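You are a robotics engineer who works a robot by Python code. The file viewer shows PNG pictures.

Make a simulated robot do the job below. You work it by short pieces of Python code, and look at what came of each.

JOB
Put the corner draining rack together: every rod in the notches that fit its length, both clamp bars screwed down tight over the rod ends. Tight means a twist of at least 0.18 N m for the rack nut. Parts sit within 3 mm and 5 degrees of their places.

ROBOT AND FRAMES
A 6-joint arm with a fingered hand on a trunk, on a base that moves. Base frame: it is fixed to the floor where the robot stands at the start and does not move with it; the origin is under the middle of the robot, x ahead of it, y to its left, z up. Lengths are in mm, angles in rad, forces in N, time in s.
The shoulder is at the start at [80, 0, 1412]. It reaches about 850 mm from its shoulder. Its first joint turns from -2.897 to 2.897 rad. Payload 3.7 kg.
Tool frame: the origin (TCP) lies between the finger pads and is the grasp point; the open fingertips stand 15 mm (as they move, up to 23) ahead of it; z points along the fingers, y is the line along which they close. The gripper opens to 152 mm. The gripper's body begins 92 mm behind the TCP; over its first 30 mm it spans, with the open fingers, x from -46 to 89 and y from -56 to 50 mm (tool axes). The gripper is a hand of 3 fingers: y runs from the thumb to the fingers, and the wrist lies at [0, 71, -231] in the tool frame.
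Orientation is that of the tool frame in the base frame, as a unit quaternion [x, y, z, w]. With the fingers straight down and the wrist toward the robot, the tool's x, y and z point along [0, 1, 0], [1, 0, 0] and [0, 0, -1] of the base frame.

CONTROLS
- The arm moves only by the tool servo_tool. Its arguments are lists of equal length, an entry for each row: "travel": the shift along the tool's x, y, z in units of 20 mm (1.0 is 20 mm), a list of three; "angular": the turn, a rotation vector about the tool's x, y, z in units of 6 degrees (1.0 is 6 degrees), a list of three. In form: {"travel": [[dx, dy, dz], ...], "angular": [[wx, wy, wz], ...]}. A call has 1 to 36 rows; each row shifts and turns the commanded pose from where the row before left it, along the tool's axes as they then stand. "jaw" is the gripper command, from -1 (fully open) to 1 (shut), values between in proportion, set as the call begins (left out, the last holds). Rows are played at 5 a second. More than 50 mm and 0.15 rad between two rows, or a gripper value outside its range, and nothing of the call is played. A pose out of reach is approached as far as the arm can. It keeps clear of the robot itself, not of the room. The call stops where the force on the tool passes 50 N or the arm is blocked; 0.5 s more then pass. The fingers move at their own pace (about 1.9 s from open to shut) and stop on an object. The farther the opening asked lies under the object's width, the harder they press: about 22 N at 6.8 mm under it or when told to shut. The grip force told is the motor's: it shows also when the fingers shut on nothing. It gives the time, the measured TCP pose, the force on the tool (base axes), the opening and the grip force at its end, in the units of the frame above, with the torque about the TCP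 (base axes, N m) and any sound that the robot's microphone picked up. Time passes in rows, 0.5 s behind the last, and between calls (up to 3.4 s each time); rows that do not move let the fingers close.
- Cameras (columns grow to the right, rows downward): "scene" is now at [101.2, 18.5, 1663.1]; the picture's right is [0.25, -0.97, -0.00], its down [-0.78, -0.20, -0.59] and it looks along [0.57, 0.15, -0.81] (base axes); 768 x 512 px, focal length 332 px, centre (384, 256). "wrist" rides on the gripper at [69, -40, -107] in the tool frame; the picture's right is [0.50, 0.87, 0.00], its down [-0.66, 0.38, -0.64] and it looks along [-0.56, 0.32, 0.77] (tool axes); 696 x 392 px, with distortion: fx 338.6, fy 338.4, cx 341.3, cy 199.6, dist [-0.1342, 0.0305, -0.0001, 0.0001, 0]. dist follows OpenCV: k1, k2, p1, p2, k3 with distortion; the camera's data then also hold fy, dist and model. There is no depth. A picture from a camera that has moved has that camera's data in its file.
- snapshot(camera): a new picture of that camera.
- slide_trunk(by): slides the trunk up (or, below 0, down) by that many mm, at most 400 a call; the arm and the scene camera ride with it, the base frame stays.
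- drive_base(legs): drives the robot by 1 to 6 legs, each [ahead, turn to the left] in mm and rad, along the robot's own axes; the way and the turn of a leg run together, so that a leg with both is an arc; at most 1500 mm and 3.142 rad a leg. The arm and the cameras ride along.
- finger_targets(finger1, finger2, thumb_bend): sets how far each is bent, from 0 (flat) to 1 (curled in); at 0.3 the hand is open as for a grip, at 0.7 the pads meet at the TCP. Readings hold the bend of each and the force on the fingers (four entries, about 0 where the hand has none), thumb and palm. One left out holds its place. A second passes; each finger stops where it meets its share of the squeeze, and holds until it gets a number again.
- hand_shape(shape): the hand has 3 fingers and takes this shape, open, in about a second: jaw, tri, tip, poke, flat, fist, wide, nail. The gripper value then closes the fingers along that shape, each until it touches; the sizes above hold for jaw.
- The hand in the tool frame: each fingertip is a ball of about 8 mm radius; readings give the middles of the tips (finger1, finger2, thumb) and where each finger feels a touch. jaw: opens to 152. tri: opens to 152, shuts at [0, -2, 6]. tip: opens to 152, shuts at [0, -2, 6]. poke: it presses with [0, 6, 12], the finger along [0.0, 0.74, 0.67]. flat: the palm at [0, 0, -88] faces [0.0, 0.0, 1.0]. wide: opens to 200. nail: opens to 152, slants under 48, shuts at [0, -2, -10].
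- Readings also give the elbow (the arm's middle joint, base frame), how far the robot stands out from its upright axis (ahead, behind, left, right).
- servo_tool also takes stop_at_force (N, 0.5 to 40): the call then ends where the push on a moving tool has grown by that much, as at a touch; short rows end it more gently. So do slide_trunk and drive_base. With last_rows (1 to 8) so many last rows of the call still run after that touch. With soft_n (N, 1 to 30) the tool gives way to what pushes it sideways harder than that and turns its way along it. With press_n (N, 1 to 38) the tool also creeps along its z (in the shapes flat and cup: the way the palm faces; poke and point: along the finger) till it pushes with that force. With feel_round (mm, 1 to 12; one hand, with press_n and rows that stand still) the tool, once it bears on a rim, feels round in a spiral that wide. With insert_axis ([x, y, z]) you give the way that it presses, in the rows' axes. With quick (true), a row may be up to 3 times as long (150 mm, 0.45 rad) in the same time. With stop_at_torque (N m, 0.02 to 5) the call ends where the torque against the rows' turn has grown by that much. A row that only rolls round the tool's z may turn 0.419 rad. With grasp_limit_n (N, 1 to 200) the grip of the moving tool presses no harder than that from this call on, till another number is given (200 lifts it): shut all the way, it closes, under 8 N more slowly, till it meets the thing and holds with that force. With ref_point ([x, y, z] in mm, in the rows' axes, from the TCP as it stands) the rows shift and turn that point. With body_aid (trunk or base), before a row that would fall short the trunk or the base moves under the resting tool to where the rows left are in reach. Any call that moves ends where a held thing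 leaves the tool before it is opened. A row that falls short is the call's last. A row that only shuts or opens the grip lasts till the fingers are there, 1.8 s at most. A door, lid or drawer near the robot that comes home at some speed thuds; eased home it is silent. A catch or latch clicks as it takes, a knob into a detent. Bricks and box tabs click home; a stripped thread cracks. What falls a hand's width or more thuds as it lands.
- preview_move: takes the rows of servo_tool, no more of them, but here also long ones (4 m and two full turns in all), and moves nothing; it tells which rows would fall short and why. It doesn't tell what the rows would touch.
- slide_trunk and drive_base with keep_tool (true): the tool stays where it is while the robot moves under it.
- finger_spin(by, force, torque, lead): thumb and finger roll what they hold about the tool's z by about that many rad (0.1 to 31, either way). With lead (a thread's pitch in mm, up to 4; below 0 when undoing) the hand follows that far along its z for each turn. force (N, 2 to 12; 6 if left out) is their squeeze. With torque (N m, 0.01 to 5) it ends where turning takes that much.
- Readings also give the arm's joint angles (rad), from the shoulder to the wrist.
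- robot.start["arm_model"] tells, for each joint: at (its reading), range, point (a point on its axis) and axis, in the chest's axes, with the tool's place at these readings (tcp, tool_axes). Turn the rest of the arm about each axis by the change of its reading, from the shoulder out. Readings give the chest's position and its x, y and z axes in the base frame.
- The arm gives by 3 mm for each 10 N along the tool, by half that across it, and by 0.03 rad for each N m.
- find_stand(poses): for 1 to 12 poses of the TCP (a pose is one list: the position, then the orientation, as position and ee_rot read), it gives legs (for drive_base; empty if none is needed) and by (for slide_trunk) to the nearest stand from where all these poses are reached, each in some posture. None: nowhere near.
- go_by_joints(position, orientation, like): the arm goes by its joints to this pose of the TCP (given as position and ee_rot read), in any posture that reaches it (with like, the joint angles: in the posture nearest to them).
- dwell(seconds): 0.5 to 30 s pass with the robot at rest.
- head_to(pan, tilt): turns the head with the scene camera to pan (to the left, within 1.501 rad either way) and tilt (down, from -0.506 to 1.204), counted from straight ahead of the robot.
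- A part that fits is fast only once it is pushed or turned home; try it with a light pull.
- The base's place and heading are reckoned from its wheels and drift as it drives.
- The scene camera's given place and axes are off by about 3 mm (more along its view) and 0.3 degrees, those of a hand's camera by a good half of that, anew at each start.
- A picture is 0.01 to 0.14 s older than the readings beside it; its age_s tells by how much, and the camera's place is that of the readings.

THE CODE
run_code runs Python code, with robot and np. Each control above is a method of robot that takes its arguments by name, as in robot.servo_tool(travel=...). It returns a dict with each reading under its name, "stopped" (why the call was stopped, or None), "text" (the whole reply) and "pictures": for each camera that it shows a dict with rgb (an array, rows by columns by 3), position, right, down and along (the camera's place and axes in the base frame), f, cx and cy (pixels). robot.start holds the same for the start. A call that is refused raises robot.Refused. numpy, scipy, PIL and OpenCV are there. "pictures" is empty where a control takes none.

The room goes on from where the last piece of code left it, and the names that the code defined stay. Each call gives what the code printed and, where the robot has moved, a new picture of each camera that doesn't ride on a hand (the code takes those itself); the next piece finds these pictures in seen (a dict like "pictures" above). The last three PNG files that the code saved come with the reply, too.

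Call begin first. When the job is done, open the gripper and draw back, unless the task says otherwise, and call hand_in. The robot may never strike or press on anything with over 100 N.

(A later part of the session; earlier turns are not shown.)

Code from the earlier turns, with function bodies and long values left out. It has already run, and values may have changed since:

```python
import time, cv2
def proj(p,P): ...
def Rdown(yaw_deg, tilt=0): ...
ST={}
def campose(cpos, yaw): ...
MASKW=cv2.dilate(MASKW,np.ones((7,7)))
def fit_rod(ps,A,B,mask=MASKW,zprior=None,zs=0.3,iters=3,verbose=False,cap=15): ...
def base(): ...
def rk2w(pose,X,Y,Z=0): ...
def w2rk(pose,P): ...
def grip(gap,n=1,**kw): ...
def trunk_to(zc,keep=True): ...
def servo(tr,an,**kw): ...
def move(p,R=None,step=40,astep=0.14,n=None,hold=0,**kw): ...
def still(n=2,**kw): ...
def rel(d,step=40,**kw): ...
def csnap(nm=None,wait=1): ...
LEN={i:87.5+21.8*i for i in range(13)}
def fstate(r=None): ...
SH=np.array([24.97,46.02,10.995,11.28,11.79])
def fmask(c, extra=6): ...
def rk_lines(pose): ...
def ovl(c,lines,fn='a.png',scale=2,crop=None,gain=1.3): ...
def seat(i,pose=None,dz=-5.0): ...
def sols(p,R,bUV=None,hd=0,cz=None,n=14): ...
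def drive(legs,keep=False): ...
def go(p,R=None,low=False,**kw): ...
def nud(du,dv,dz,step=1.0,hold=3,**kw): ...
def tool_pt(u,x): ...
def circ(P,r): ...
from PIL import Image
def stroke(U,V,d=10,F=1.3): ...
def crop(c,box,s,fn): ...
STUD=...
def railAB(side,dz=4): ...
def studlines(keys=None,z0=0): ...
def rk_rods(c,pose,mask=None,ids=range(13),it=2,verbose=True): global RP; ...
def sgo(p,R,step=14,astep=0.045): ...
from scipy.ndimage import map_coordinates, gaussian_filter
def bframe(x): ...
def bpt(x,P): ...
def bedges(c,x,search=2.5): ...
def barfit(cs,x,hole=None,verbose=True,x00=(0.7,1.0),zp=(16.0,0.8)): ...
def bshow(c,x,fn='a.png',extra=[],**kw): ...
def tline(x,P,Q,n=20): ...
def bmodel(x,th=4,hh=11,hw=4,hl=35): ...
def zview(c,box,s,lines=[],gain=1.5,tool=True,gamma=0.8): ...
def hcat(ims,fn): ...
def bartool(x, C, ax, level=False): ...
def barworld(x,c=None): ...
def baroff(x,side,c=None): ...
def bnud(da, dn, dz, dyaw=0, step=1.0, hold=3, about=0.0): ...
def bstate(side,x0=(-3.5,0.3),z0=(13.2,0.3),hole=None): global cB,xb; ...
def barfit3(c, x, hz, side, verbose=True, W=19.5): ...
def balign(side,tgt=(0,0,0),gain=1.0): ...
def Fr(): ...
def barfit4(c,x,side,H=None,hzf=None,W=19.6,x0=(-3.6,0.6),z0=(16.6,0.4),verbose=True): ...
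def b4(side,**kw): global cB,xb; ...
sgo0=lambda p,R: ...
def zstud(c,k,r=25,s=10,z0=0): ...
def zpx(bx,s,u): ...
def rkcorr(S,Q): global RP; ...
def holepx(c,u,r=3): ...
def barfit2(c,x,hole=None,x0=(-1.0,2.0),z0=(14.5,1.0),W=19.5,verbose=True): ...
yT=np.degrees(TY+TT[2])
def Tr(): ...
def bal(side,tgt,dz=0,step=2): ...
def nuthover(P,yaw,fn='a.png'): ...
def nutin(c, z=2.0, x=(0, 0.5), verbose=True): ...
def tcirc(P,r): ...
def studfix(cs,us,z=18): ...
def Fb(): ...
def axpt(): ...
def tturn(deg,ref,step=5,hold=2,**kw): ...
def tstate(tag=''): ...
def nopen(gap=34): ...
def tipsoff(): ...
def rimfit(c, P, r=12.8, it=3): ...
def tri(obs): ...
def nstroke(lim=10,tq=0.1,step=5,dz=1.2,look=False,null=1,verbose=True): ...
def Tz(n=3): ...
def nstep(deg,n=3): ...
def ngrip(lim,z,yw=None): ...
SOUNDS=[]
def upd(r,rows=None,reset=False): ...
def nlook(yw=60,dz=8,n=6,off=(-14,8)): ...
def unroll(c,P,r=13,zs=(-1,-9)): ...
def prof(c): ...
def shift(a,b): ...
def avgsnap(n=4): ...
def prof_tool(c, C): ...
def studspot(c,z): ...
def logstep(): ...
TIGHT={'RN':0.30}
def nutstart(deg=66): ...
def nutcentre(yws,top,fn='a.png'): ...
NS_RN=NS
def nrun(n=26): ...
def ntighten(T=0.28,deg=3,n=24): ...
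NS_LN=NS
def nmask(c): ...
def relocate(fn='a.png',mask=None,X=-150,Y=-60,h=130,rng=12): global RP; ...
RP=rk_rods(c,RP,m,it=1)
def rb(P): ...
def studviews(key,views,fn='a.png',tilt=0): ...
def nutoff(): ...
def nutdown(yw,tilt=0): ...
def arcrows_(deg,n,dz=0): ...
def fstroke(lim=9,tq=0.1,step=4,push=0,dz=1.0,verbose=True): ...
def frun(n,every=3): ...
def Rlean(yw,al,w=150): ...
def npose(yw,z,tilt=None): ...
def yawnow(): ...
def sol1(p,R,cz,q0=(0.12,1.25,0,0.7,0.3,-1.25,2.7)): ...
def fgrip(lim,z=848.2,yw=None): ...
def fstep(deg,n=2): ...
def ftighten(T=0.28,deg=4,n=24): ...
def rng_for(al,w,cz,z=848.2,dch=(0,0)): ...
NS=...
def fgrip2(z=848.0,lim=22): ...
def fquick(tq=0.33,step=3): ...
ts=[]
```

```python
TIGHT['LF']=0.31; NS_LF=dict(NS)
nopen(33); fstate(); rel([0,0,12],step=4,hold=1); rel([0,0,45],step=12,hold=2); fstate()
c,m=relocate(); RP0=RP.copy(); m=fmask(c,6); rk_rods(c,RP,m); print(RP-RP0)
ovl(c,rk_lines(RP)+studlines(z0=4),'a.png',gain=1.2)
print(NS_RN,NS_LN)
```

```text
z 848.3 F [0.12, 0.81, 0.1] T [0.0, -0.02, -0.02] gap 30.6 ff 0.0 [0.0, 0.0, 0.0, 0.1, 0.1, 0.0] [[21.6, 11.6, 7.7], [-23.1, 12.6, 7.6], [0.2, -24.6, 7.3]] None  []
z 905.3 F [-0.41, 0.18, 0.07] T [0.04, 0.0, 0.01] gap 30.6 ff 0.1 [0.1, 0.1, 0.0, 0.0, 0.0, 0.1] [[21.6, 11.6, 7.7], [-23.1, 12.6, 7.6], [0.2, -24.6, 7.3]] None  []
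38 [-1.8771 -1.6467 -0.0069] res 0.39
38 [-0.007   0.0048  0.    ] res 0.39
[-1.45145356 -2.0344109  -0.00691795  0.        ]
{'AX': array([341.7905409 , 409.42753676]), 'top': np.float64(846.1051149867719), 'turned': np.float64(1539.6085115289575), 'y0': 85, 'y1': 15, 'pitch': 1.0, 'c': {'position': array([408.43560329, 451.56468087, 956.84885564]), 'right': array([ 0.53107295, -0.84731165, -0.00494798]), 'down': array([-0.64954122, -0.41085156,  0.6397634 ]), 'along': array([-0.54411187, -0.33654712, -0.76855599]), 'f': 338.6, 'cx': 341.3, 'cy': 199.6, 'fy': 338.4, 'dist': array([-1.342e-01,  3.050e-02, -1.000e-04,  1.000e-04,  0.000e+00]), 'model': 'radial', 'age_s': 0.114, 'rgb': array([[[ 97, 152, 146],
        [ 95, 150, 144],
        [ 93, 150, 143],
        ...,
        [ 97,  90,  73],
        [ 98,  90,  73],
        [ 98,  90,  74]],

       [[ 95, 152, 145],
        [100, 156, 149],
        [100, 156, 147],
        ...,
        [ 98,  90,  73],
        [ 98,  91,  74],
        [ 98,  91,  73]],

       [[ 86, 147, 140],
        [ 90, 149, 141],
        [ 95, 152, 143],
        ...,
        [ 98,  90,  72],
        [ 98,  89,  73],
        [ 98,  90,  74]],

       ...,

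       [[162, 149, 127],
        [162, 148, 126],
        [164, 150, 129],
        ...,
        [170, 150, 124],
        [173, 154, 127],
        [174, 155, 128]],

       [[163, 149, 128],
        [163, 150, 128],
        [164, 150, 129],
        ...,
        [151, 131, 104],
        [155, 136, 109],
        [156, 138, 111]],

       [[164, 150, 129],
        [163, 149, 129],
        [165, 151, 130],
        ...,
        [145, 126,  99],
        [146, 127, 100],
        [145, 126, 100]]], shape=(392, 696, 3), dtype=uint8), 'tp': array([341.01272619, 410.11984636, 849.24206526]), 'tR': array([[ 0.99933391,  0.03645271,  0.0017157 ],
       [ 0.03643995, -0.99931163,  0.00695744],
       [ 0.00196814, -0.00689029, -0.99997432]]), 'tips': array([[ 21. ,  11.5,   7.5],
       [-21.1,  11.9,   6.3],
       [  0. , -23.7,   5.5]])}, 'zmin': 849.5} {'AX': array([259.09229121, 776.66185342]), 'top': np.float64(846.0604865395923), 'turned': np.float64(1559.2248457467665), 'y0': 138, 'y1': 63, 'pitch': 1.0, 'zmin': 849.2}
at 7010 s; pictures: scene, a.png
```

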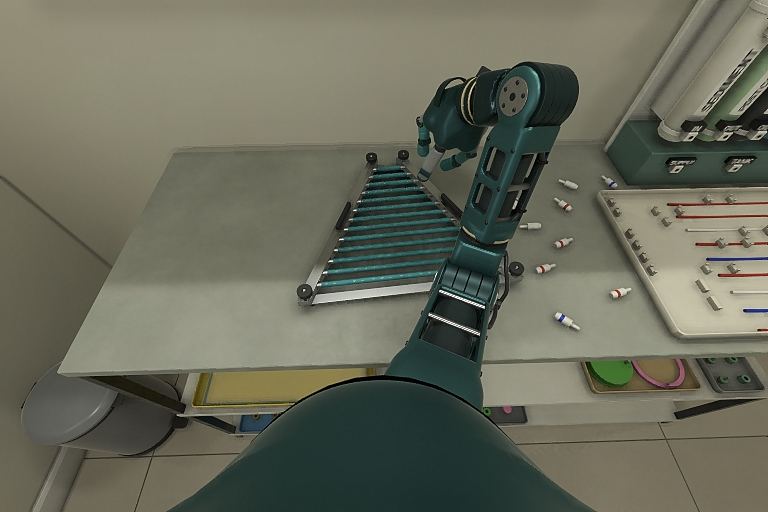

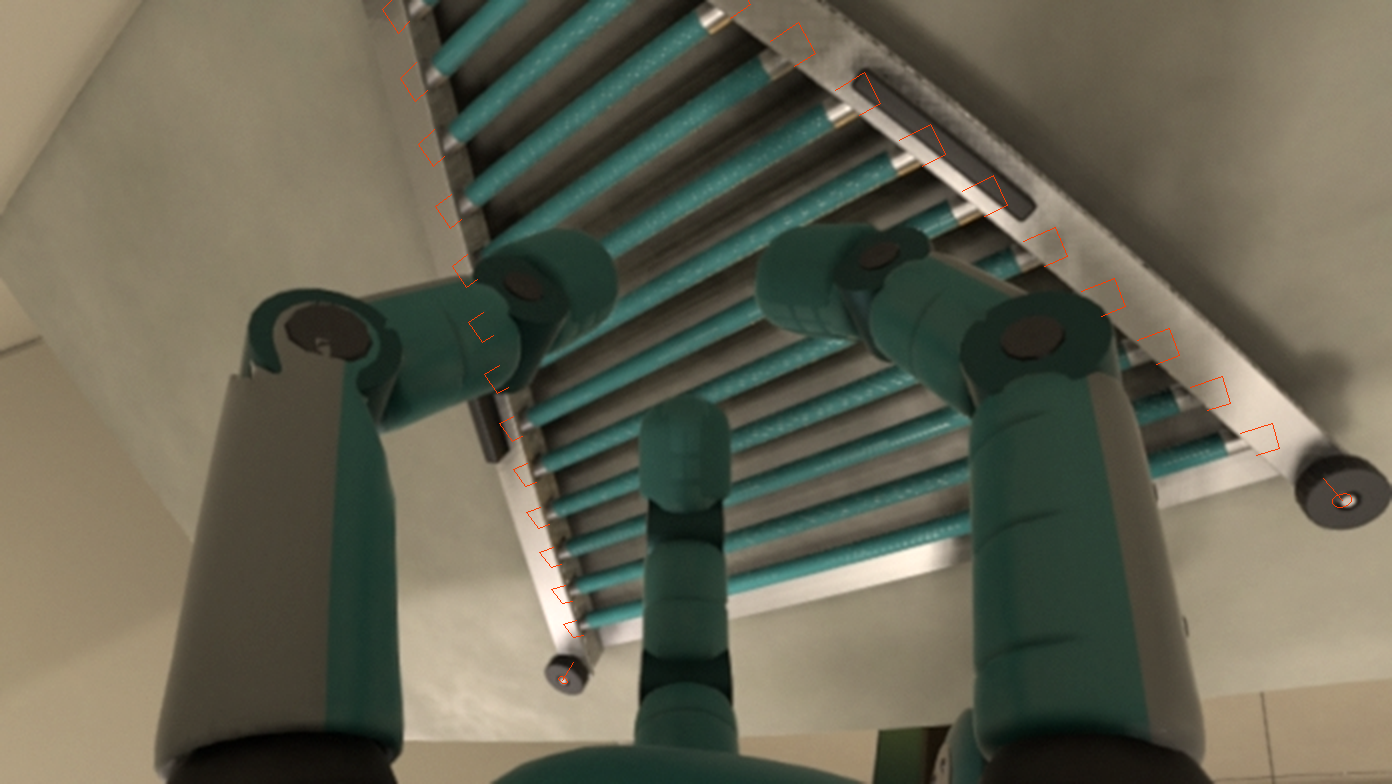

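```python
for key,yws in (('RN',(5,20,40,60)),('LN',(45,60,80,100))):
    S=rk2w(RP,*STUD[key][:2],21.5)
    for cz in (1250,1350):
        print(key,cz,[(yw,[(s[0][3],s[0][5],s[1]) for s in sols(S,Rdown(yT+yw,0),cz=cz,n=6)]) for yw in yws])
print(ST['r']['trunk travel left (down, up)'],ST['r']['chest position'],ST['r']['stands out'])
```

```text
RN 1250 [(5, [(1.92, -1.72, 0.29)]), (20, [(1.86, -1.82, 0.19)]), (40, [(1.75, -1.98, 0.03)]), (60, [])]
RN 1350 [(5, [(1.68, -1.41, 0.6)]), (20, [(1.61, -1.54, 0.47)]), (40, [(1.5, -1.73, 0.28)]), (60, [(1.38, -1.91, 0.1)])]
LN 1250 [(45, [(2.3, -1.74, 0.19)]), (60, [(2.26, -1.81, 0.19)]), (80, [(2.19, -1.95, 0.05)]), (100, [])]
LN 1350 [(45, [(2.04, -1.35, 0.31)]), (60, [(2.01, -1.46, 0.55)]), (80, [(1.94, -1.65, 0.36)]), (100, [(1.86, -1.85, 0.16)])]
[-454.0, 386.0] [-139.6, 596.7, 1093.4] [640.0, 268.0, 304.0, 304.0]
at 7010 s; pictures: none, as the robot has not moved
```

```python
go(rk2w(RP,-250,-120,110),Rdown(yT+30,10),step=25); trunk_to(1350)
def nearhover(key,yws):
    global NS
    S=rk2w(RP,*STUD[key][:2],19); NS={'AX':S[:2].copy(),'top':845.8,'turned':0.,'y0':yws[-1],'y1':yws[0],'pitch':1.0,'zmin':848.5,'tilt':0,'w':90}
    p,R=npose(yws[0],905); go(p,R,step=25); p,R=npose(yws[0],870); go(p,R,step=10,hold=2)
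    c=csnap(wait=1); P,r_,n=rimfit(c,np.r_[NS['AX'],845.8]); print((P[:2]-NS['AX']).round(2),round(r_,2),n); NS['AX']=P[:2]; o=[]
    for yw in yws:
        p,R=npose(yw,858); move(p,R,step=4,astep=0.1,hold=3); c=csnap(wait=0); P,r_,n=rimfit(c,np.r_[NS['AX'],845.8]); o.append((c,P)); print(yw,(P[:2]-NS['AX']).round(2),round(r_,2),n,Fb())
    NS['AX']=np.mean([P[:2] for c,P in o],0)
    hcat([zview(c,(285,100,400,225),4,[circ(P,12.8)],gain=1.5,tool=False) for c,P in o],'a.png')
grip(33); nearhover('RN',(15,30,48))
```

```text
Traceback (most recent call last):
  File "code463", line 1, in <module>
    go(rk2w(RP,-250,-120,110),Rdown(yT+30,10),step=25); trunk_to(1350)
    ~~^^^^^^^^^^^^^^^^^^^^^^^^^^^^^^^^^^^^^^^^^^^^^^^^
  File "code144", line 8, in go
    return _go(p,R,**kw)
  File "code10", line 10, in go
    if w>1: raise RuntimeError('unreachable %s %s'%(w,q.round(2)))
            ^^^^^^^^^^^^^^^^^^^^^^^^^^^^^^^^^^^^^^^^^^^^^^^^^^^^^^
RuntimeError: unreachable 29.693370556782064 [ 0.66  0.83  0.    2.02  1.05 -2.01  2.85]
at 7010 s; pictures: none, as the robot has not moved
```

```python
trunk_to(1350); print(ST['r']['joint angles'])
go(rk2w(RP,-250,-120,110),Rdown(yT+25,10),step=25)
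def nearhover(key,yws):
    global NS
    S=rk2w(RP,*STUD[key][:2],19); NS={'AX':S[:2].copy(),'top':845.8,'turned':0.,'y0':yws[-1],'y1':yws[0],'pitch':1.0,'zmin':848.5,'tilt':0,'w':90}
    p,R=npose(yws[0],905); go(p,R,step=25); p,R=npose(yws[0],870); go(p,R,step=10,hold=2)
    c=csnap(wait=1); P,r_,n=rimfit(c,np.r_[NS['AX'],845.8]); print((P[:2]-NS['AX']).round(2),round(r_,2),n); NS['AX']=P[:2]; o=[]
    for yw in yws:
        p,R=npose(yw,858); move(p,R,step=4,astep=0.1,hold=3); c=csnap(wait=0); P,r_,n=rimfit(c,np.r_[NS['AX'],845.8]); o.append((c,P)); print(yw,(P[:2]-NS['AX']).round(2),round(r_,2),n,Fb())
    NS['AX']=np.mean([P[:2] for c,P in o],0)
    hcat([zview(c,(285,100,400,225),4,[circ(P,12.8)],gain=1.5,tool=False) for c,P in o],'a.png')
grip(33); nearhover('RN',(15,30,48))
```

```text
trunk None [-139.1, 596.5, 1348.4] [448.9, 571.5, 956.4]
[0.417, 0.394, 0.0, 1.684, 0.84, -1.37, 2.309]
[ 0.81 -1.51] 12.89 26
15 [-0.18  0.36] 12.89 26 [-0.26  0.12 -0.23]
30 [-0.69  0.18] 12.9 26 [0.23 0.2  0.12]
48 [-0.1  -0.72] 12.9 26 [ 0.11  0.21 -0.07]
at 7023 s; pictures: scene, a.png
```

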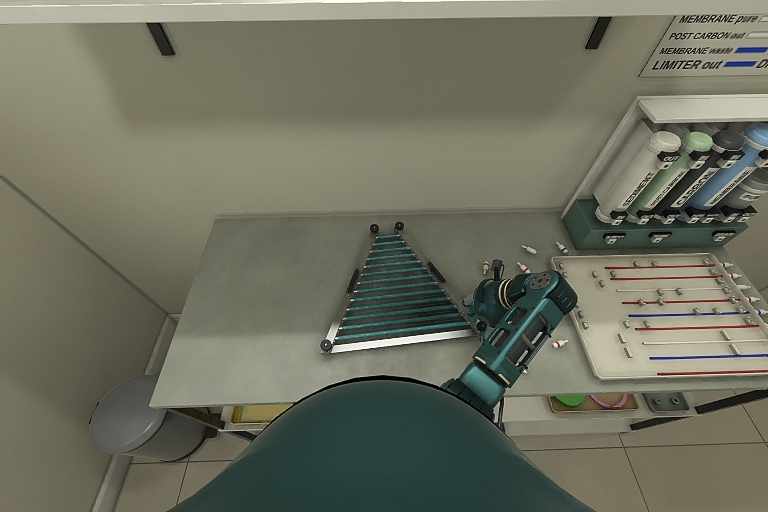

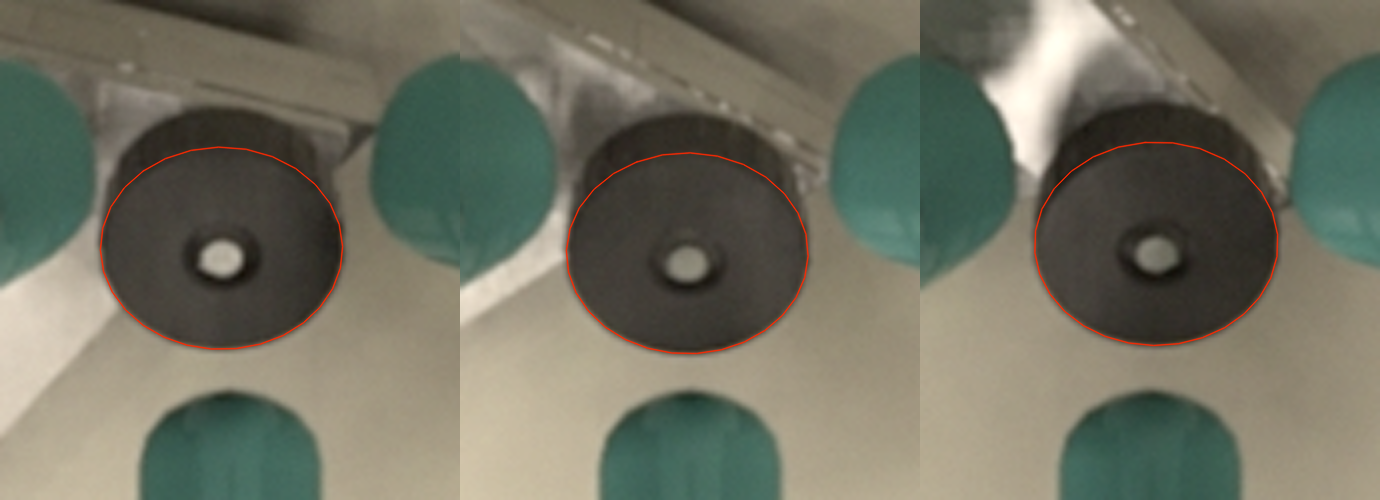

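```python
NS['y1']=8
if fgrip2(z=848.6): still(3); ts=ftighten(T=0.26,deg=3)
print(SOUNDS)
```

```text
open [ 0.5  0.5 -0.2] [ 0.09  0.21 -0.04]
z 848.7 F [0.22, 1.02, 0.03] T [-0.01, -0.03, 0.04] gap 20.7 ff 5.9 [5.3, 5.3, 0.1, 0.1, 6.2, 0.0] [[15.6, 8.6, 6.4], [-16.9, 9.6, 6.2], [0.0, -18.7, 5.9]] [[10.4, 6.8, 5.8], [-11.7, 6.2, 5.6], [1.1, -13.1, 5.8]]  []
z 848.5 F [1.36, 0.71, -0.26] T [0.02, -0.01, 0.13] gap 20.2 ff 22.0 [19.7, 19.1, 0.0, 0.0, 20.7, 0.1] [[14.9, 9.1, 6.4], [-16.6, 8.8, 6.0], [-0.4, -17.7, 6.3]] [[11.2, 7.1, 6.7], [-12.2, 5.8, 6.1], [0.7, -12.5, 6.3]]  []
yaw 45.8 Tz 0.216 F [ 1.7  2.7 -0.4] ff [19.6 19.5 22.1] gap 20.2 []
yaw 42.7 Tz 0.238 F [ 2.5  0.4 -0.2] ff [20.6 19.4 21.5] gap 20.1 []
yaw 39.7 Tz 0.288 F [ 2.2  0.6 -0.4] ff [20.5 20.2 21.6] gap 20.1 []
z 848.1 F [1.8, 0.94, -0.32] T [-0.01, -0.04, 0.29] gap 20.1 ff 22.0 [20.5, 20.2, 0.0, 0.0, 21.6, 0.1] [[14.9, 9.1, 6.4], [-16.6, 8.8, 6.0], [-0.4, -17.7, 6.3]] [[10.6, 7.7, 5.6], [-11.4, 6.3, 6.1], [0.8, -12.5, 5.9]]  []
[]
at 7040 s; pictures: scene
```

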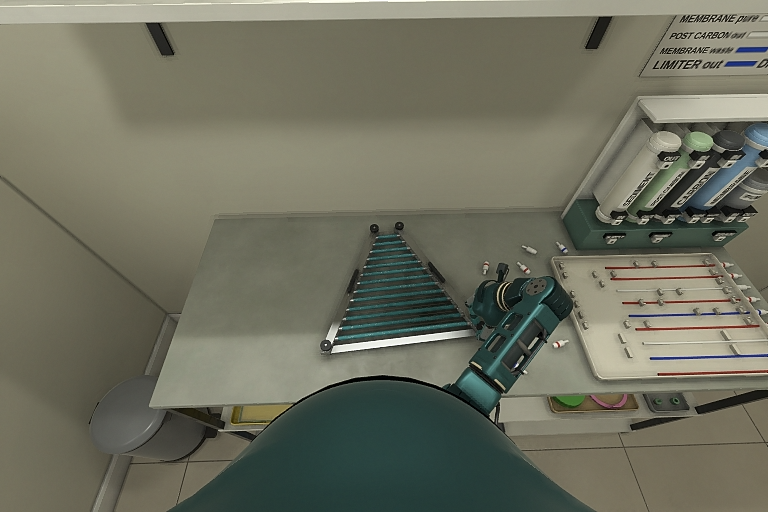

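```python
nopen(33); rel([0,0,12],step=4,hold=1); rel([0,0,70],step=15,hold=1)
go(rk2w(RP,-270,0,105),Rdown(yT+35,3),step=25)
go(rk2w(RP,-300,150,100),Rdown(yT+55,0),step=25)
nearhover('LN',(55,70,85))
```

```text
[ 1.31 -0.73] 12.91 26
55 [ 0.29 -0.22] 12.93 26 [-0.37 -0.06 -0.37]
70 [-0.49  0.45] 12.84 26 [-0.18  0.34 -0.18]
85 [0.3  0.47] 12.87 26 [-0.12  0.07 -0.3 ]
at 7056 s; pictures: scene, a.png
```

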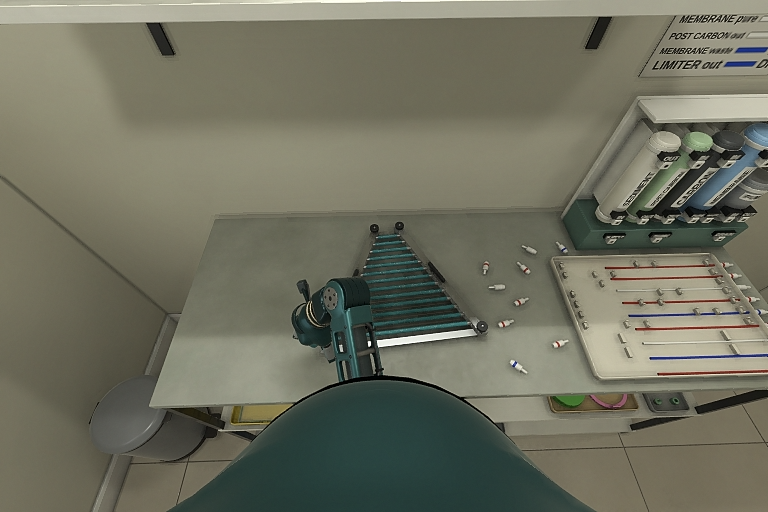

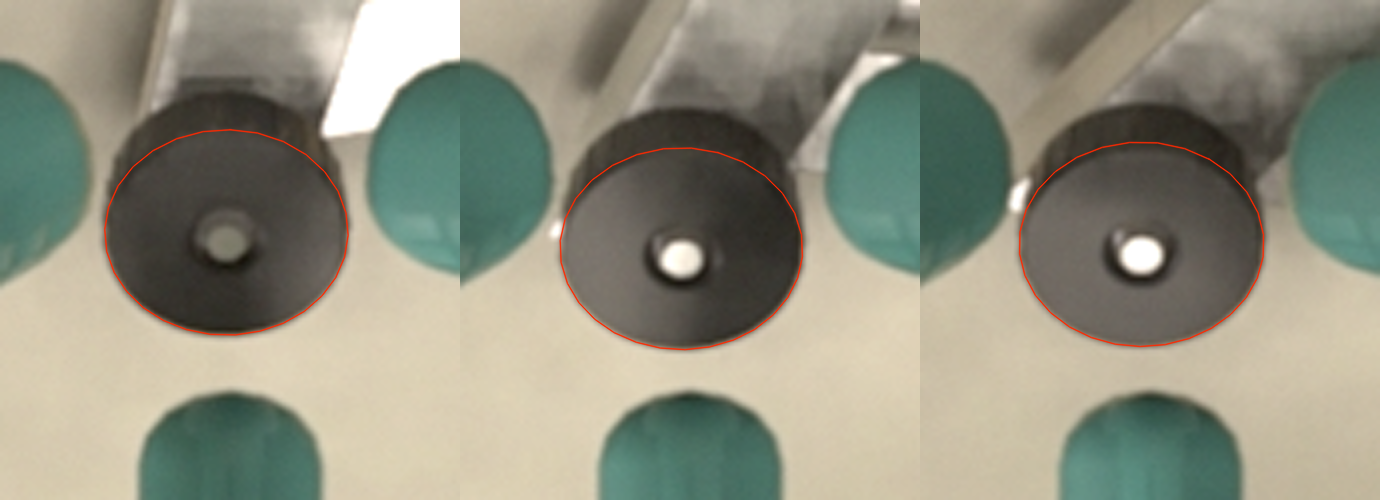

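```python
NS['y1']=50
if fgrip2(z=848.6): still(3); ts=ftighten(T=0.26,deg=3)
print(SOUNDS)
```

```text
open [-0.3  0.2  0.4] [ 0.26  0.29 -0.14]
z 849.7 F [0.4, 0.11, 0.19] T [-0.01, -0.03, -0.07] gap 21.9 ff 8.0 [7.2, 6.5, 0.0, 0.0, 7.4, 0.1] [[16.4, 9.0, 6.6], [-16.2, 8.8, 5.0], [-0.1, -18.8, 6.5]] [[11.8, 6.5, 5.9], [-10.7, 6.9, 4.6], [-0.9, -12.4, 5.5]]  []
z 849.7 F [-0.65, 2.35, 0.43] T [0.04, 0.02, -0.09] gap 22.1 ff 22.0 [17.9, 18.3, 0.0, 0.0, 20.0, 0.0] [[15.9, 8.9, 5.6], [-16.2, 8.8, 5.0], [-0.1, -18.8, 6.5]] [[12.1, 6.0, 4.8], [-10.7, 6.7, 5.6], [-0.2, -12.3, 6.5]]  []
yaw 82.1 Tz 0.066 F [-1.4  2.6 -0.1] ff [17.6 18.1 19.7] gap 22.2 []
yaw 79.2 Tz 0.135 F [-0.1 -0.2  0.2] ff [18.9 19.1 18.8] gap 22.3 []
yaw 76.1 Tz 0.174 F [ 1.4 -0.3  0.1] ff [20.2 18.9 19.2] gap 22.6 []
yaw 73.3 Tz 0.195 F [ 0.2 -0.1 -2.6] ff [19.2 19.6 19.1] gap 22.6 []
yaw 70.3 Tz 0.195 F [-0.9 -1.3 -1.2] ff [19.3 20.2 19.3] gap 22.6 []
yaw 67.4 Tz 0.211 F [-2.3 -1.  -2.5] ff [18.8 21.1 18.9] gap 22.6 []
yaw 64.5 Tz 0.21 F [ 1.  -0.5 -2.9] ff [20.4 19.2 19.6] gap 22.6 []
yaw 61.5 Tz 0.22 F [ 2.4 -0.8 -0.5] ff [21.1 19.1 20. ] gap 22.6 []
yaw 58.3 Tz 0.21 F [-0.1  0.  -1.5] ff [19.8 19.9 19.2] gap 22.4 []
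yaw 55.4 Tz 0.23 F [-1.1  2.2 -2.4] ff [18.5 19.4 19.9] gap 22.1 []
yaw 52.4 Tz 0.239 F [-2.1 -0.8 -0.2] ff [19.9 20.6 19. ] gap 22.1 []
yaw 49.5 Tz 0.255 F [-0.4 -0.6  0.1] ff [20.1 19.5 19.5] gap 22.1 []
z 848.9 F [0.28, -0.91, 0.44] T [0.01, -0.02, 0.24] gap 22.1 ff 22.5 [20.1, 19.5, 0.0, 0.1, 19.5, 0.0] [[15.8, 8.9, 5.1], [-14.7, 9.2, 4.6], [0.4, -17.2, 5.2]] [[10.8, 6.6, 5.6], [-12.0, 6.1, 5.0], [-0.1, -11.4, 6.2]]  []
[]
at 7093 s; pictures: scene
```

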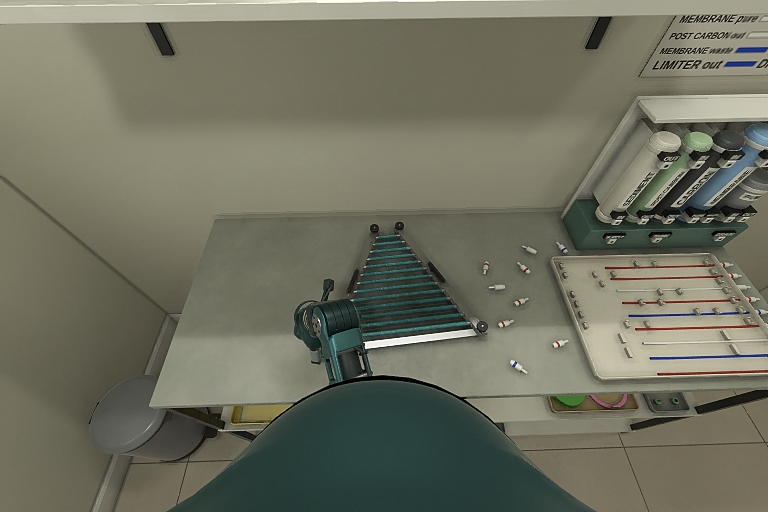

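```python
nopen(33)
if fgrip2(z=848.3): still(3); ts=ftighten(T=0.30,deg=3)
print(SOUNDS)
```

```text
open [-0.1  0.1  0.1] [-0.13  0.05 -0.17]
z 848.9 F [0.19, -0.29, 0.01] T [-0.01, -0.01, -0.01] gap 21.9 ff 8.7 [6.6, 6.2, 0.0, 0.0, 5.6, 0.1] [[16.2, 8.7, 6.1], [-16.1, 9.0, 5.6], [-0.1, -18.9, 6.6]] [[11.0, 6.0, 5.9], [-11.1, 6.0, 5.4], [0.4, -11.7, 5.8]]  []
z 848.6 F [0.01, 0.03, -0.12] T [-0.01, 0.0, 0.0] gap 22.7 ff 22.1 [18.6, 18.4, 0.0, 0.0, 19.4, 0.0] [[14.7, 9.1, 4.7], [-16.1, 9.1, 4.3], [0.1, -16.8, 5.0]] [[11.2, 5.8, 5.4], [-11.0, 6.4, 5.3], [0.3, -12.5, 4.7]]  []
yaw 82.1 Tz 0.1 F [-0.2 -0.4 -0.2] ff [18.5 19.  19.1] gap 22.7 []
yaw 79.4 Tz 0.206 F [-1.2 -0.7 -0.1] ff [18.9 19.5 19.7] gap 23.0 []
yaw 76.4 Tz 0.215 F [-0.2 -1.   0. ] ff [19.7 20.1 19.7] gap 23.1 []
yaw 73.5 Tz 0.246 F [-0.4 -0.7 -0.8] ff [19.4 20.4 19.7] gap 23.0 []
yaw 70.4 Tz 0.261 F [-0.8 -0.5 -1.6] ff [19.7 20.4 19.7] gap 23.0 []
yaw 67.7 Tz 0.226 F [-0.4 -0.8  0. ] ff [20.1 20.4 19.8] gap 23.0 []
yaw 64.7 Tz 0.276 F [-0.2 -0.6 -2. ] ff [20.  20.1 19.6] gap 23.0 []
yaw 61.6 Tz 0.281 F [-0.7 -0.9 -0.6] ff [20.3 20.8 19.9] gap 23.0 []
yaw 58.7 Tz 0.258 F [ 1.6  0.1 -2.2] ff [21.1 19.7 20.1] gap 23.1 []
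yaw 55.7 Tz 0.276 F [ 0.  -0.8  0.2] ff [20.7 20.4 19.9] gap 23.0 []
yaw 52.7 Tz 0.26 F [ 0.  -1.  -0.3] ff [20.8 20.4 19.8] gap 23.0 []
yaw 49.6 Tz 0.3 F [-0.2 -0.5 -0.2] ff [20.7 20.5 20.1] gap 23.0 []
z 848.0 F [-0.47, -0.77, -0.05] T [0.03, 0.03, 0.3] gap 23.0 ff 22.1 [20.7, 20.5, 0.0, 0.0, 20.1, 0.0] [[14.7, 9.1, 4.7], [-15.9, 8.7, 4.9], [0.5, -18.1, 5.0]] [[11.3, 6.9, 5.2], [-12.6, 6.2, 4.1], [0.8, -13.0, 5.5]]  []
[]
at 7132 s; pictures: scene
```

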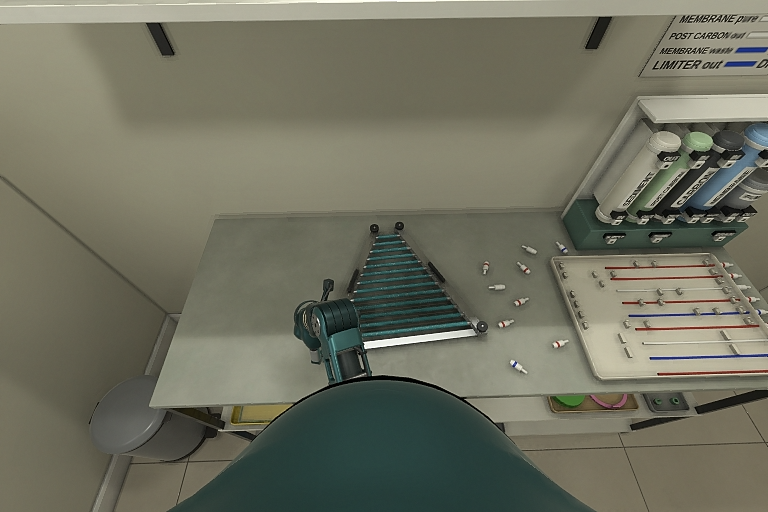

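```python
def knurl(c,zs=(2.0,7.5),top=845.8):
    # brightness round the nut's side, by angle in the base frame
    a0=np.arctan2(*(c['position'][:2]-NS['AX'])[::-1]); a=a0+np.radians(np.arange(-28,28.1,0.5)); g=c['rgb'].astype(float).mean(2)
    v=np.mean([map_coordinates(g,proj(c,np.c_[NS['AX'][0]+12.8*np.cos(a),NS['AX'][1]+12.8*np.sin(a),np.full(len(a),top-z)])[:,::-1].T,order=3) for z in np.linspace(*zs,8)],0)
    return np.degrees(a),v
def ktest(T=0.31,deg=3,n=9):
    ims=[]; ts=[]; cs=[]
    for k in range(n+1):
        if k: ts.append(fstep(deg))
        cc=[robot.snapshot(camera='wrist')['pictures']['wrist'] for j in range(3)]; c=dict(cc[0]); c['rgb']=np.mean([x['rgb'].astype(float) for x in cc],0); cs.append(c)
        im=c['rgb'][122:152,318:366].mean(2); ims.append(im)
        if len(ts)>1 and np.mean(ts[-2:])>T or yawnow()<NS['y1']+2: break
    out=[]
    for im in ims:
        lo,hi=np.percentile(im[12:24,14:34],[2,98]); m=(lo+hi)/2; out.append(cv2.resize(np.clip((im-m)*10+128,0,255),None,fx=6,fy=6,interpolation=cv2.INTER_CUBIC))
    while len(out)%4: out.append(out[0]*0)
    Image.fromarray(np.vstack([np.hstack(out[i:i+4]) for i in range(0,len(out),4)]).astype(np.uint8)).save('k.png'); return ts,cs
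nopen(33)
if fgrip2(z=848.3): still(3); ts,kc=ktest(n=7)
print(SOUNDS)
```

```text
open [ 0.   0.1 -0.5] [0.08 0.06 0.07]
z 848.2 F [-0.01, 0.69, 0.42] T [0.02, 0.03, 0.01] gap 20.8 ff 5.1 [3.8, 4.4, 0.0, 0.0, 5.8, 0.1] [[14.3, 8.9, 4.4], [-14.8, 9.4, 6.4], [-0.3, -17.7, 5.9]] [[11.0, 6.4, 4.8], [-10.9, 6.6, 5.5], [-0.3, -11.6, 5.9]]  []
z 848.1 F [-0.12, 1.3, -0.16] T [0.03, 0.04, 0.03] gap 20.5 ff 15.3 [11.4, 12.6, 0.0, 0.1, 14.6, 0.0] [[14.9, 7.9, 4.8], [-15.2, 8.0, 4.5], [0.2, -17.3, 6.4]] [[11.4, 6.9, 4.8], [-10.5, 5.5, 4.8], [-0.5, -12.5, 6.2]]  []
yaw 82.4 Tz 0.156 F [-0.8  3.2  0. ] ff [17.4 18.9 23.5] gap 20.4 []
yaw 79.6 Tz 0.221 F [-1.   2.2  0.1] ff [18.6 19.6 23.7] gap 20.4 []
yaw 76.7 Tz 0.197 F [-0.4  0.8 -0.4] ff [19.  19.6 22.7] gap 20.3 []
yaw 73.7 Tz 0.255 F [-0.   0.3 -3. ] ff [18.9 19.6 20.7] gap 20.1 []
yaw 70.6 Tz 0.278 F [ 1.3  0.9 -3.2] ff [19.8 18.9 20.9] gap 20.3 []
yaw 67.7 Tz 0.256 F [-0.3  0.  -2.8] ff [19.  19.5 21.1] gap 20.9 []
yaw 64.7 Tz 0.322 F [-0.6  1.8 -1. ] ff [19.6 19.7 21.4] gap 21.1 []
[]
at 7161 s; pictures: scene, k.png
```

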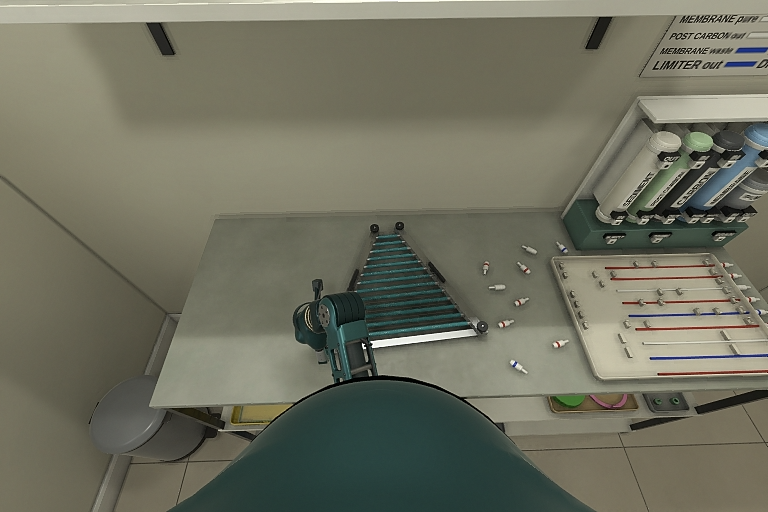

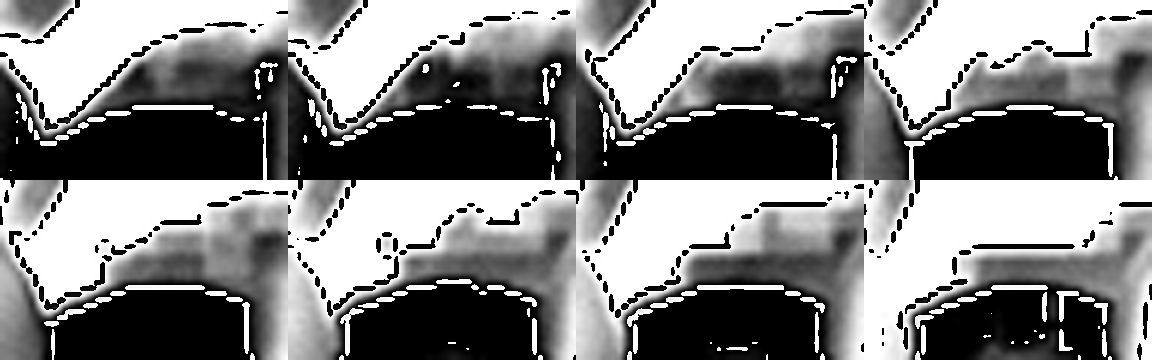

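```python
out=[]
for c in kc:
    im=c['rgb'][132:168,318:366].mean(2); s=im[12:22,14:34]; m=np.median(s); out.append(np.clip(cv2.resize((im-m)*14+128,None,fx=6,fy=6,interpolation=cv2.INTER_CUBIC),0,255))
Image.fromarray(np.vstack([np.hstack(out[i:i+4]) for i in range(0,len(out),4)]).astype(np.uint8)).save('k.png')
rows=[]
for c in kc:
    a,v=knurl(c); v=v-gaussian_filter(v,12); row=np.interp(np.arange(-25,70,0.25),a,v,left=0,right=0); rows.append(np.tile(row,(20,1)))
print(a[0],a[-1])
Image.fromarray(np.clip(cv2.resize(np.vstack(rows)*60+128,None,fx=3,fy=2,interpolation=cv2.INTER_NEAREST),0,255).astype(np.uint8)).save('k2.png')
```

```text
-15.34422700650981 40.655772993490196
at 7161 s; pictures: k.png, k2.png
```

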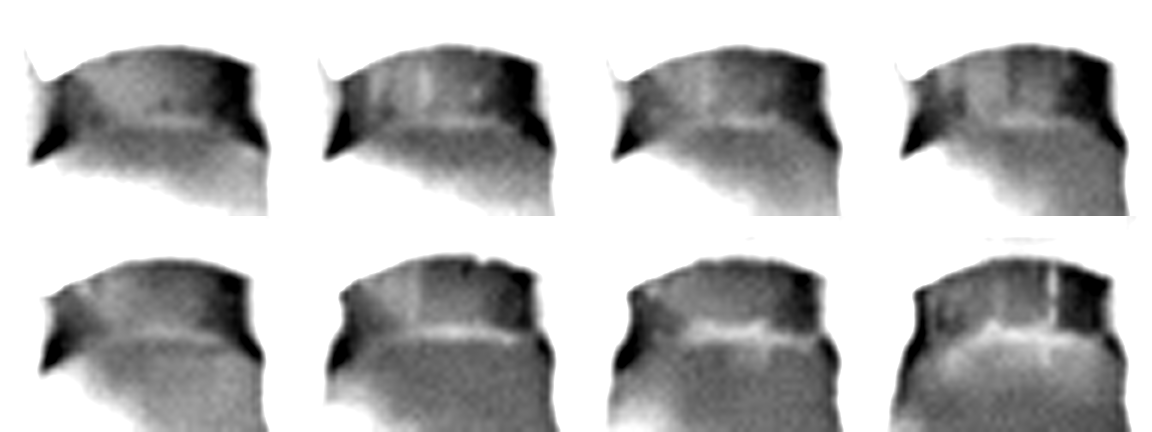

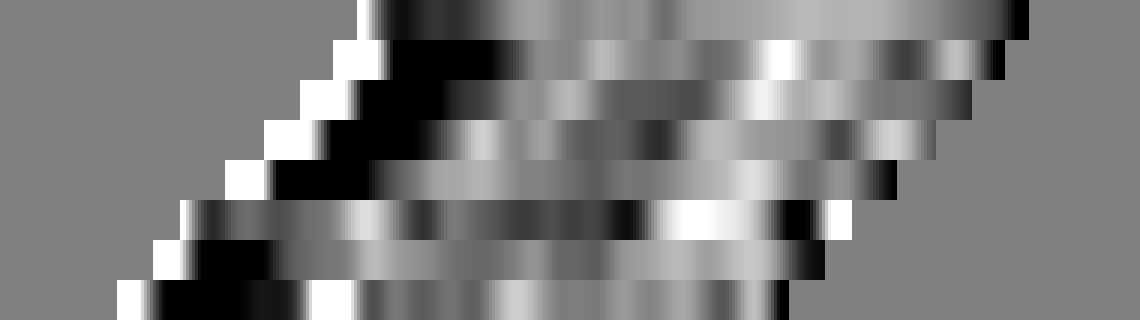

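```python
TIGHT['LN']=0.30
nopen(33); fstate(); rel([0,0,12],step=4,hold=1); rel([0,0,80],step=15,hold=1)
go(rk2w(RP,-250,40,120),Rdown(yT+40,5),step=25)
still(1,grasp_limit_n=200); upd(robot.hand_shape(shape='wide')); still(2,jaw=-1)
for (X,h) in ((-170,300),):
    p,R=campose(rk2w(RP,X,0,h),np.degrees(RP[2])); print(p,sols(p,R))
```

```text
z 848.7 F [0.3, -0.15, 0.16] T [-0.02, -0.01, 0.0] gap 32.8 ff 0.1 [0.0, 0.0, 0.0, 0.0, 0.1, 0.0] [[20.8, 12.1, 5.0], [-21.0, 11.9, 6.9], [0.2, -25.1, 5.4]] None  []
[423.97949243 624.94214497 995.6035977 ] [([0.34, 0.21, 0.0, 2.0, 0.99, -1.47, 1.68], 0.54)]
at 7171 s; pictures: scene
```

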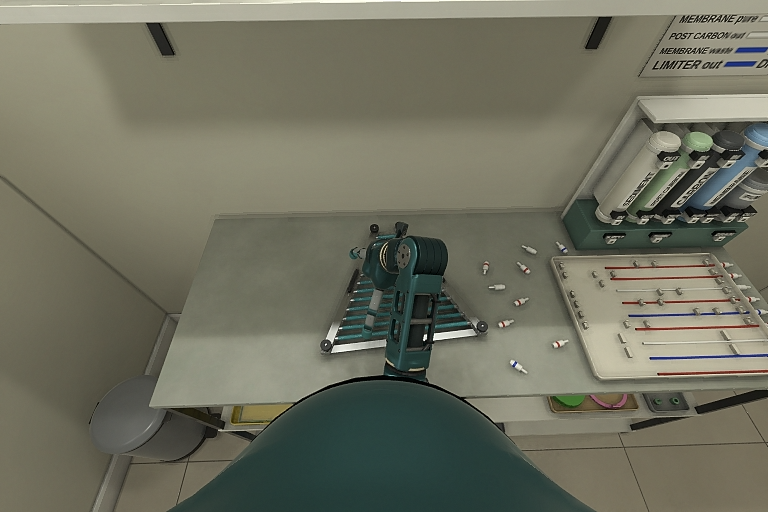

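```python
rel([0,0,50],step=20)
p,R=campose(rk2w(RP,-160,0,370),np.degrees(RP[2])); go(p,R,step=25); c=csnap(wait=2)
rk_rods(c,RP,MASKW)
for i in range(13):
    A,B=seat(i,dz=-5)
    try: f=fit_rod([c],A,B,MASKW,zprior=RP[3]-5)
    except Exception as e: f=None
    if f: 
        a_,b_=w2rk(RP,f['A']),w2rk(RP,f['B']); print(i,'dX',(a_[0]+i*SH[0]).round(1),(b_[0]+i*SH[0]).round(1),'ends',[(round(P[1]-np.sign(P[1])*LEN[i]/2,1) if e else None) for P,e in((a_,f['na']),(b_,f['nb']))],f['n'])
Image.fromarray(np.clip(c['rgb']*1.25,0,255).astype(np.uint8)).resize((1392,784),Image.LANCZOS).save('a.png')
```

```text
48 [ 7.823e-01 -6.916e-01 -5.000e-04] res 0.33
48 [-0.0001 -0.002  -0.    ] res 0.35
0 dX -0.0 -0.4 ends [np.float64(-0.7), np.float64(0.3)] 16
2 dX 0.5 0.2 ends [np.float64(-0.5), np.float64(0.3)] 18
3 dX 1.2 -0.0 ends [np.float64(0.0), np.float64(0.4)] 24
4 dX 0.4 0.1 ends [np.float64(0.3), np.float64(0.1)] 21
5 dX -0.9 0.3 ends [np.float64(0.3), np.float64(0.4)] 9
6 dX 0.2 -0.5 ends [np.float64(-0.0), np.float64(-0.4)] 14
7 dX -0.3 -0.1 ends [np.float64(0.3), np.float64(-0.2)] 15
8 dX -0.1 -0.2 ends [np.float64(-0.8), np.float64(-1.7)] 25
9 dX -0.6 -0.5 ends [np.float64(1.2), np.float64(0.2)] 27
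10 dX -0.1 -0.4 ends [np.float64(-0.1), np.float64(-1.7)] 28
11 dX 0.2 0.2 ends [np.float64(1.0), np.float64(-0.5)] 47
12 dX 0.5 0.4 ends [np.float64(1.4), np.float64(-0.7)] 42
at 7175 s; pictures: scene, a.png
```

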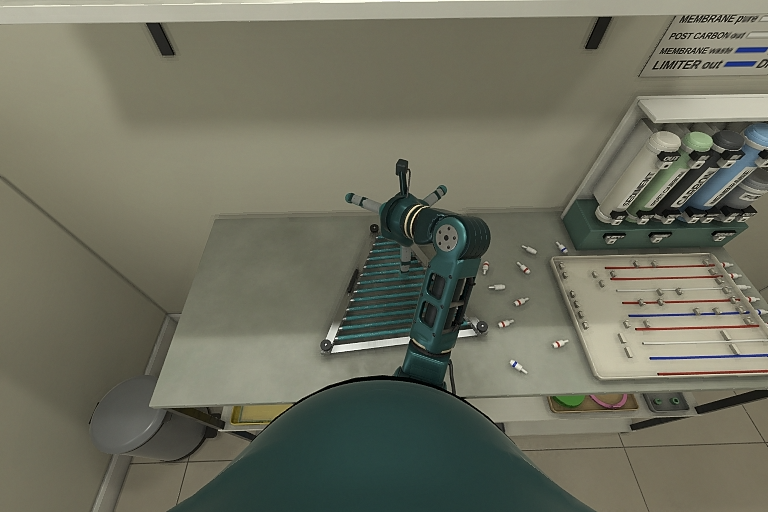

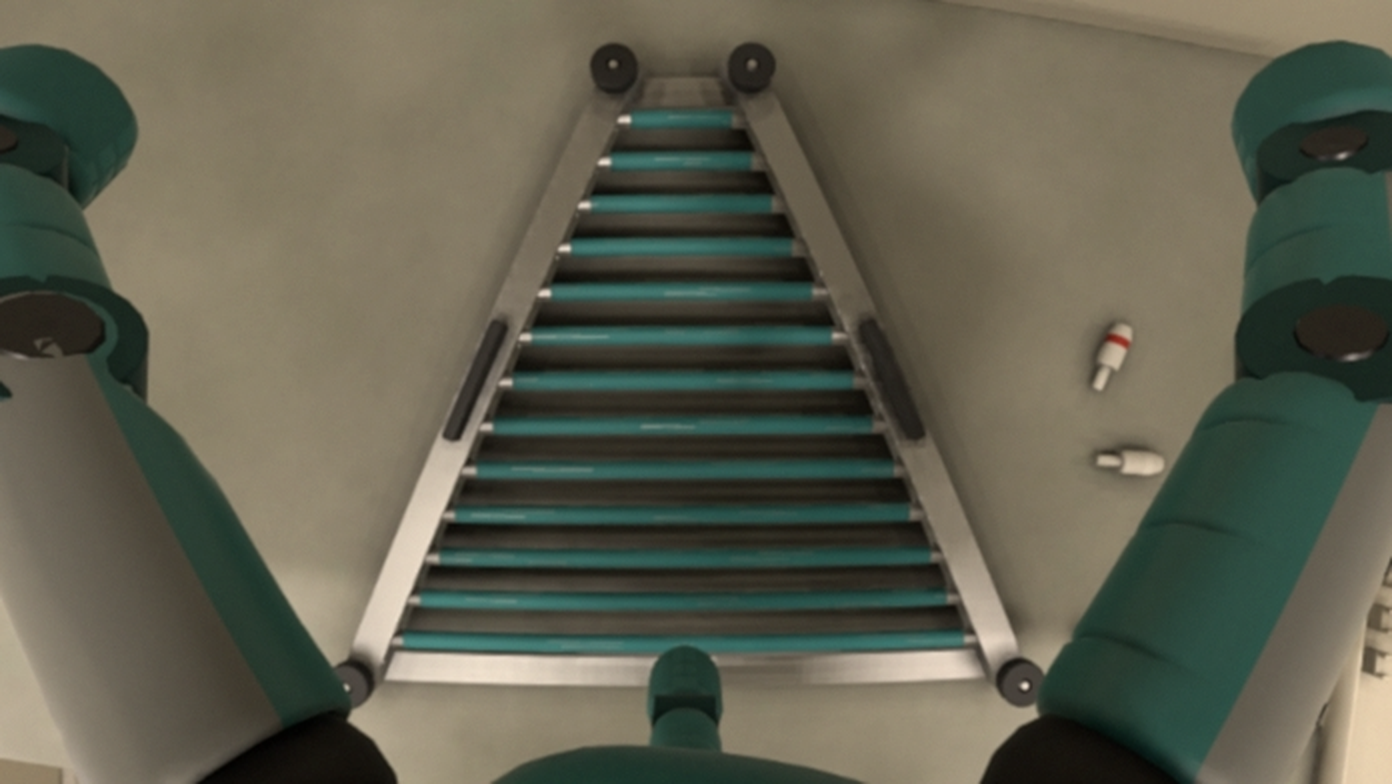

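```python
upd(robot.hand_shape(shape='jaw')); still(2,jaw=-1)
b=base(); a=b[2]
go([b[0]+480*np.cos(a+0.45),b[1]+480*np.sin(a+0.45),1060],Rdown(np.degrees(a+0.45)+30,10),step=25)
drive([[-160,0]]); fstate()
s=robot.snapshot(camera='scene')['pictures']['scene']
Image.fromarray(np.vstack([robot.start['pictures']['scene']['rgb'],s['rgb']])).resize((1152,1536),Image.LANCZOS).save('a.png'); print(ST['r']['stops so far'],SOUNDS,TIGHT)
```

```text
z 1061.3 F [-0.2, -0.1, 0.2] T [0.01, -0.02, -0.03] gap 151.5 ff 0.0 [0.1, 0.0, 0.1, 0.1, 0.1, 0.0] [[72.8, 42.1, 6.0], [-73.2, 42.6, 5.6], [0.1, -84.3, 5.7]] None  []
2 [] {'RN': 0.3, 'LN': 0.3, 'RF': 0.29, 'LF': 0.31}
at 7181 s; pictures: scene, a.png
```

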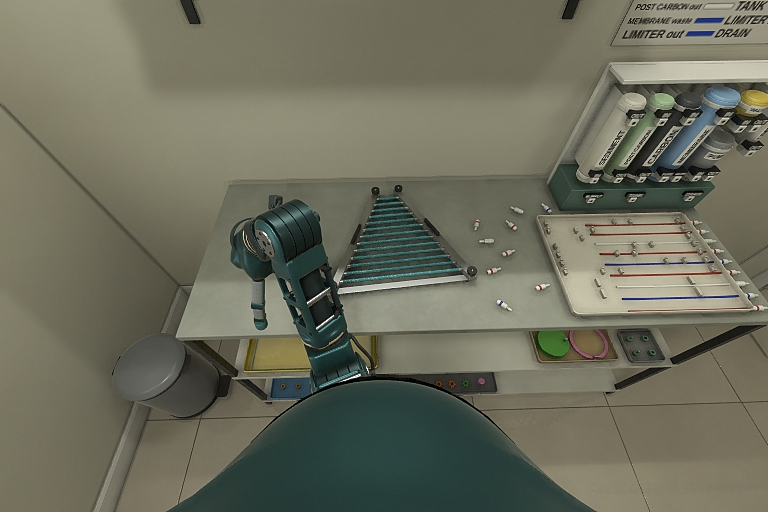

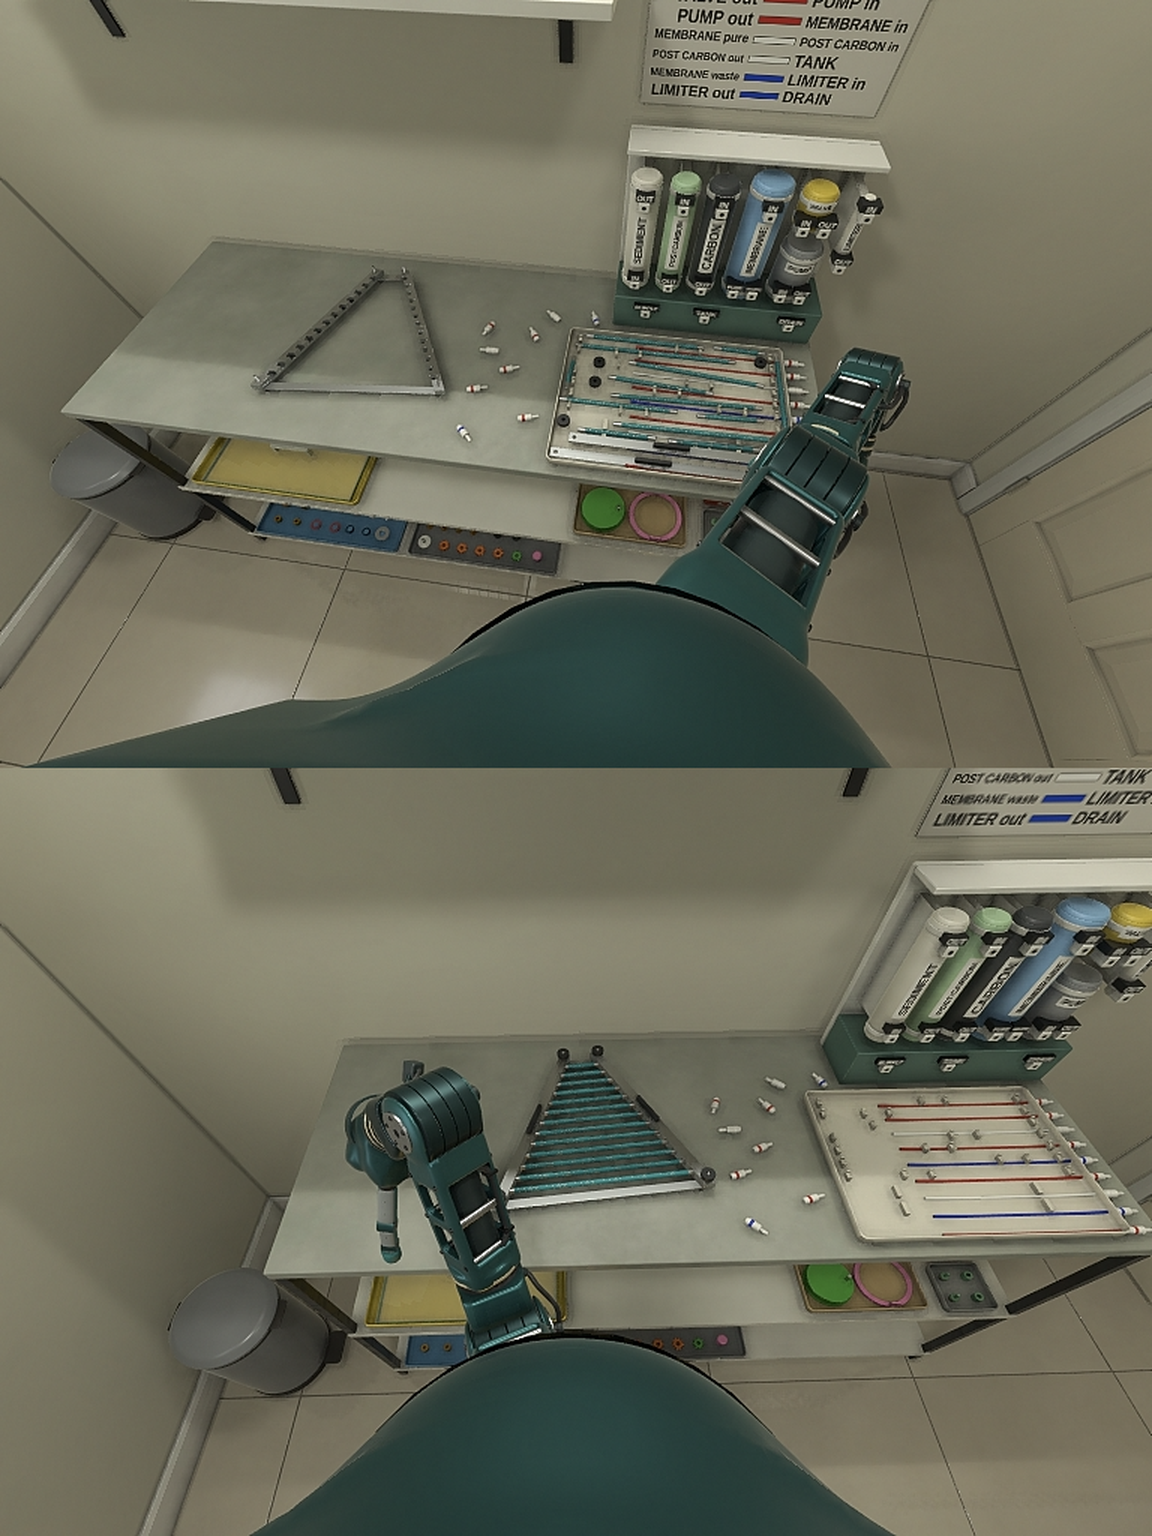

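Request:
hand_in()

```text
Handed in.
```

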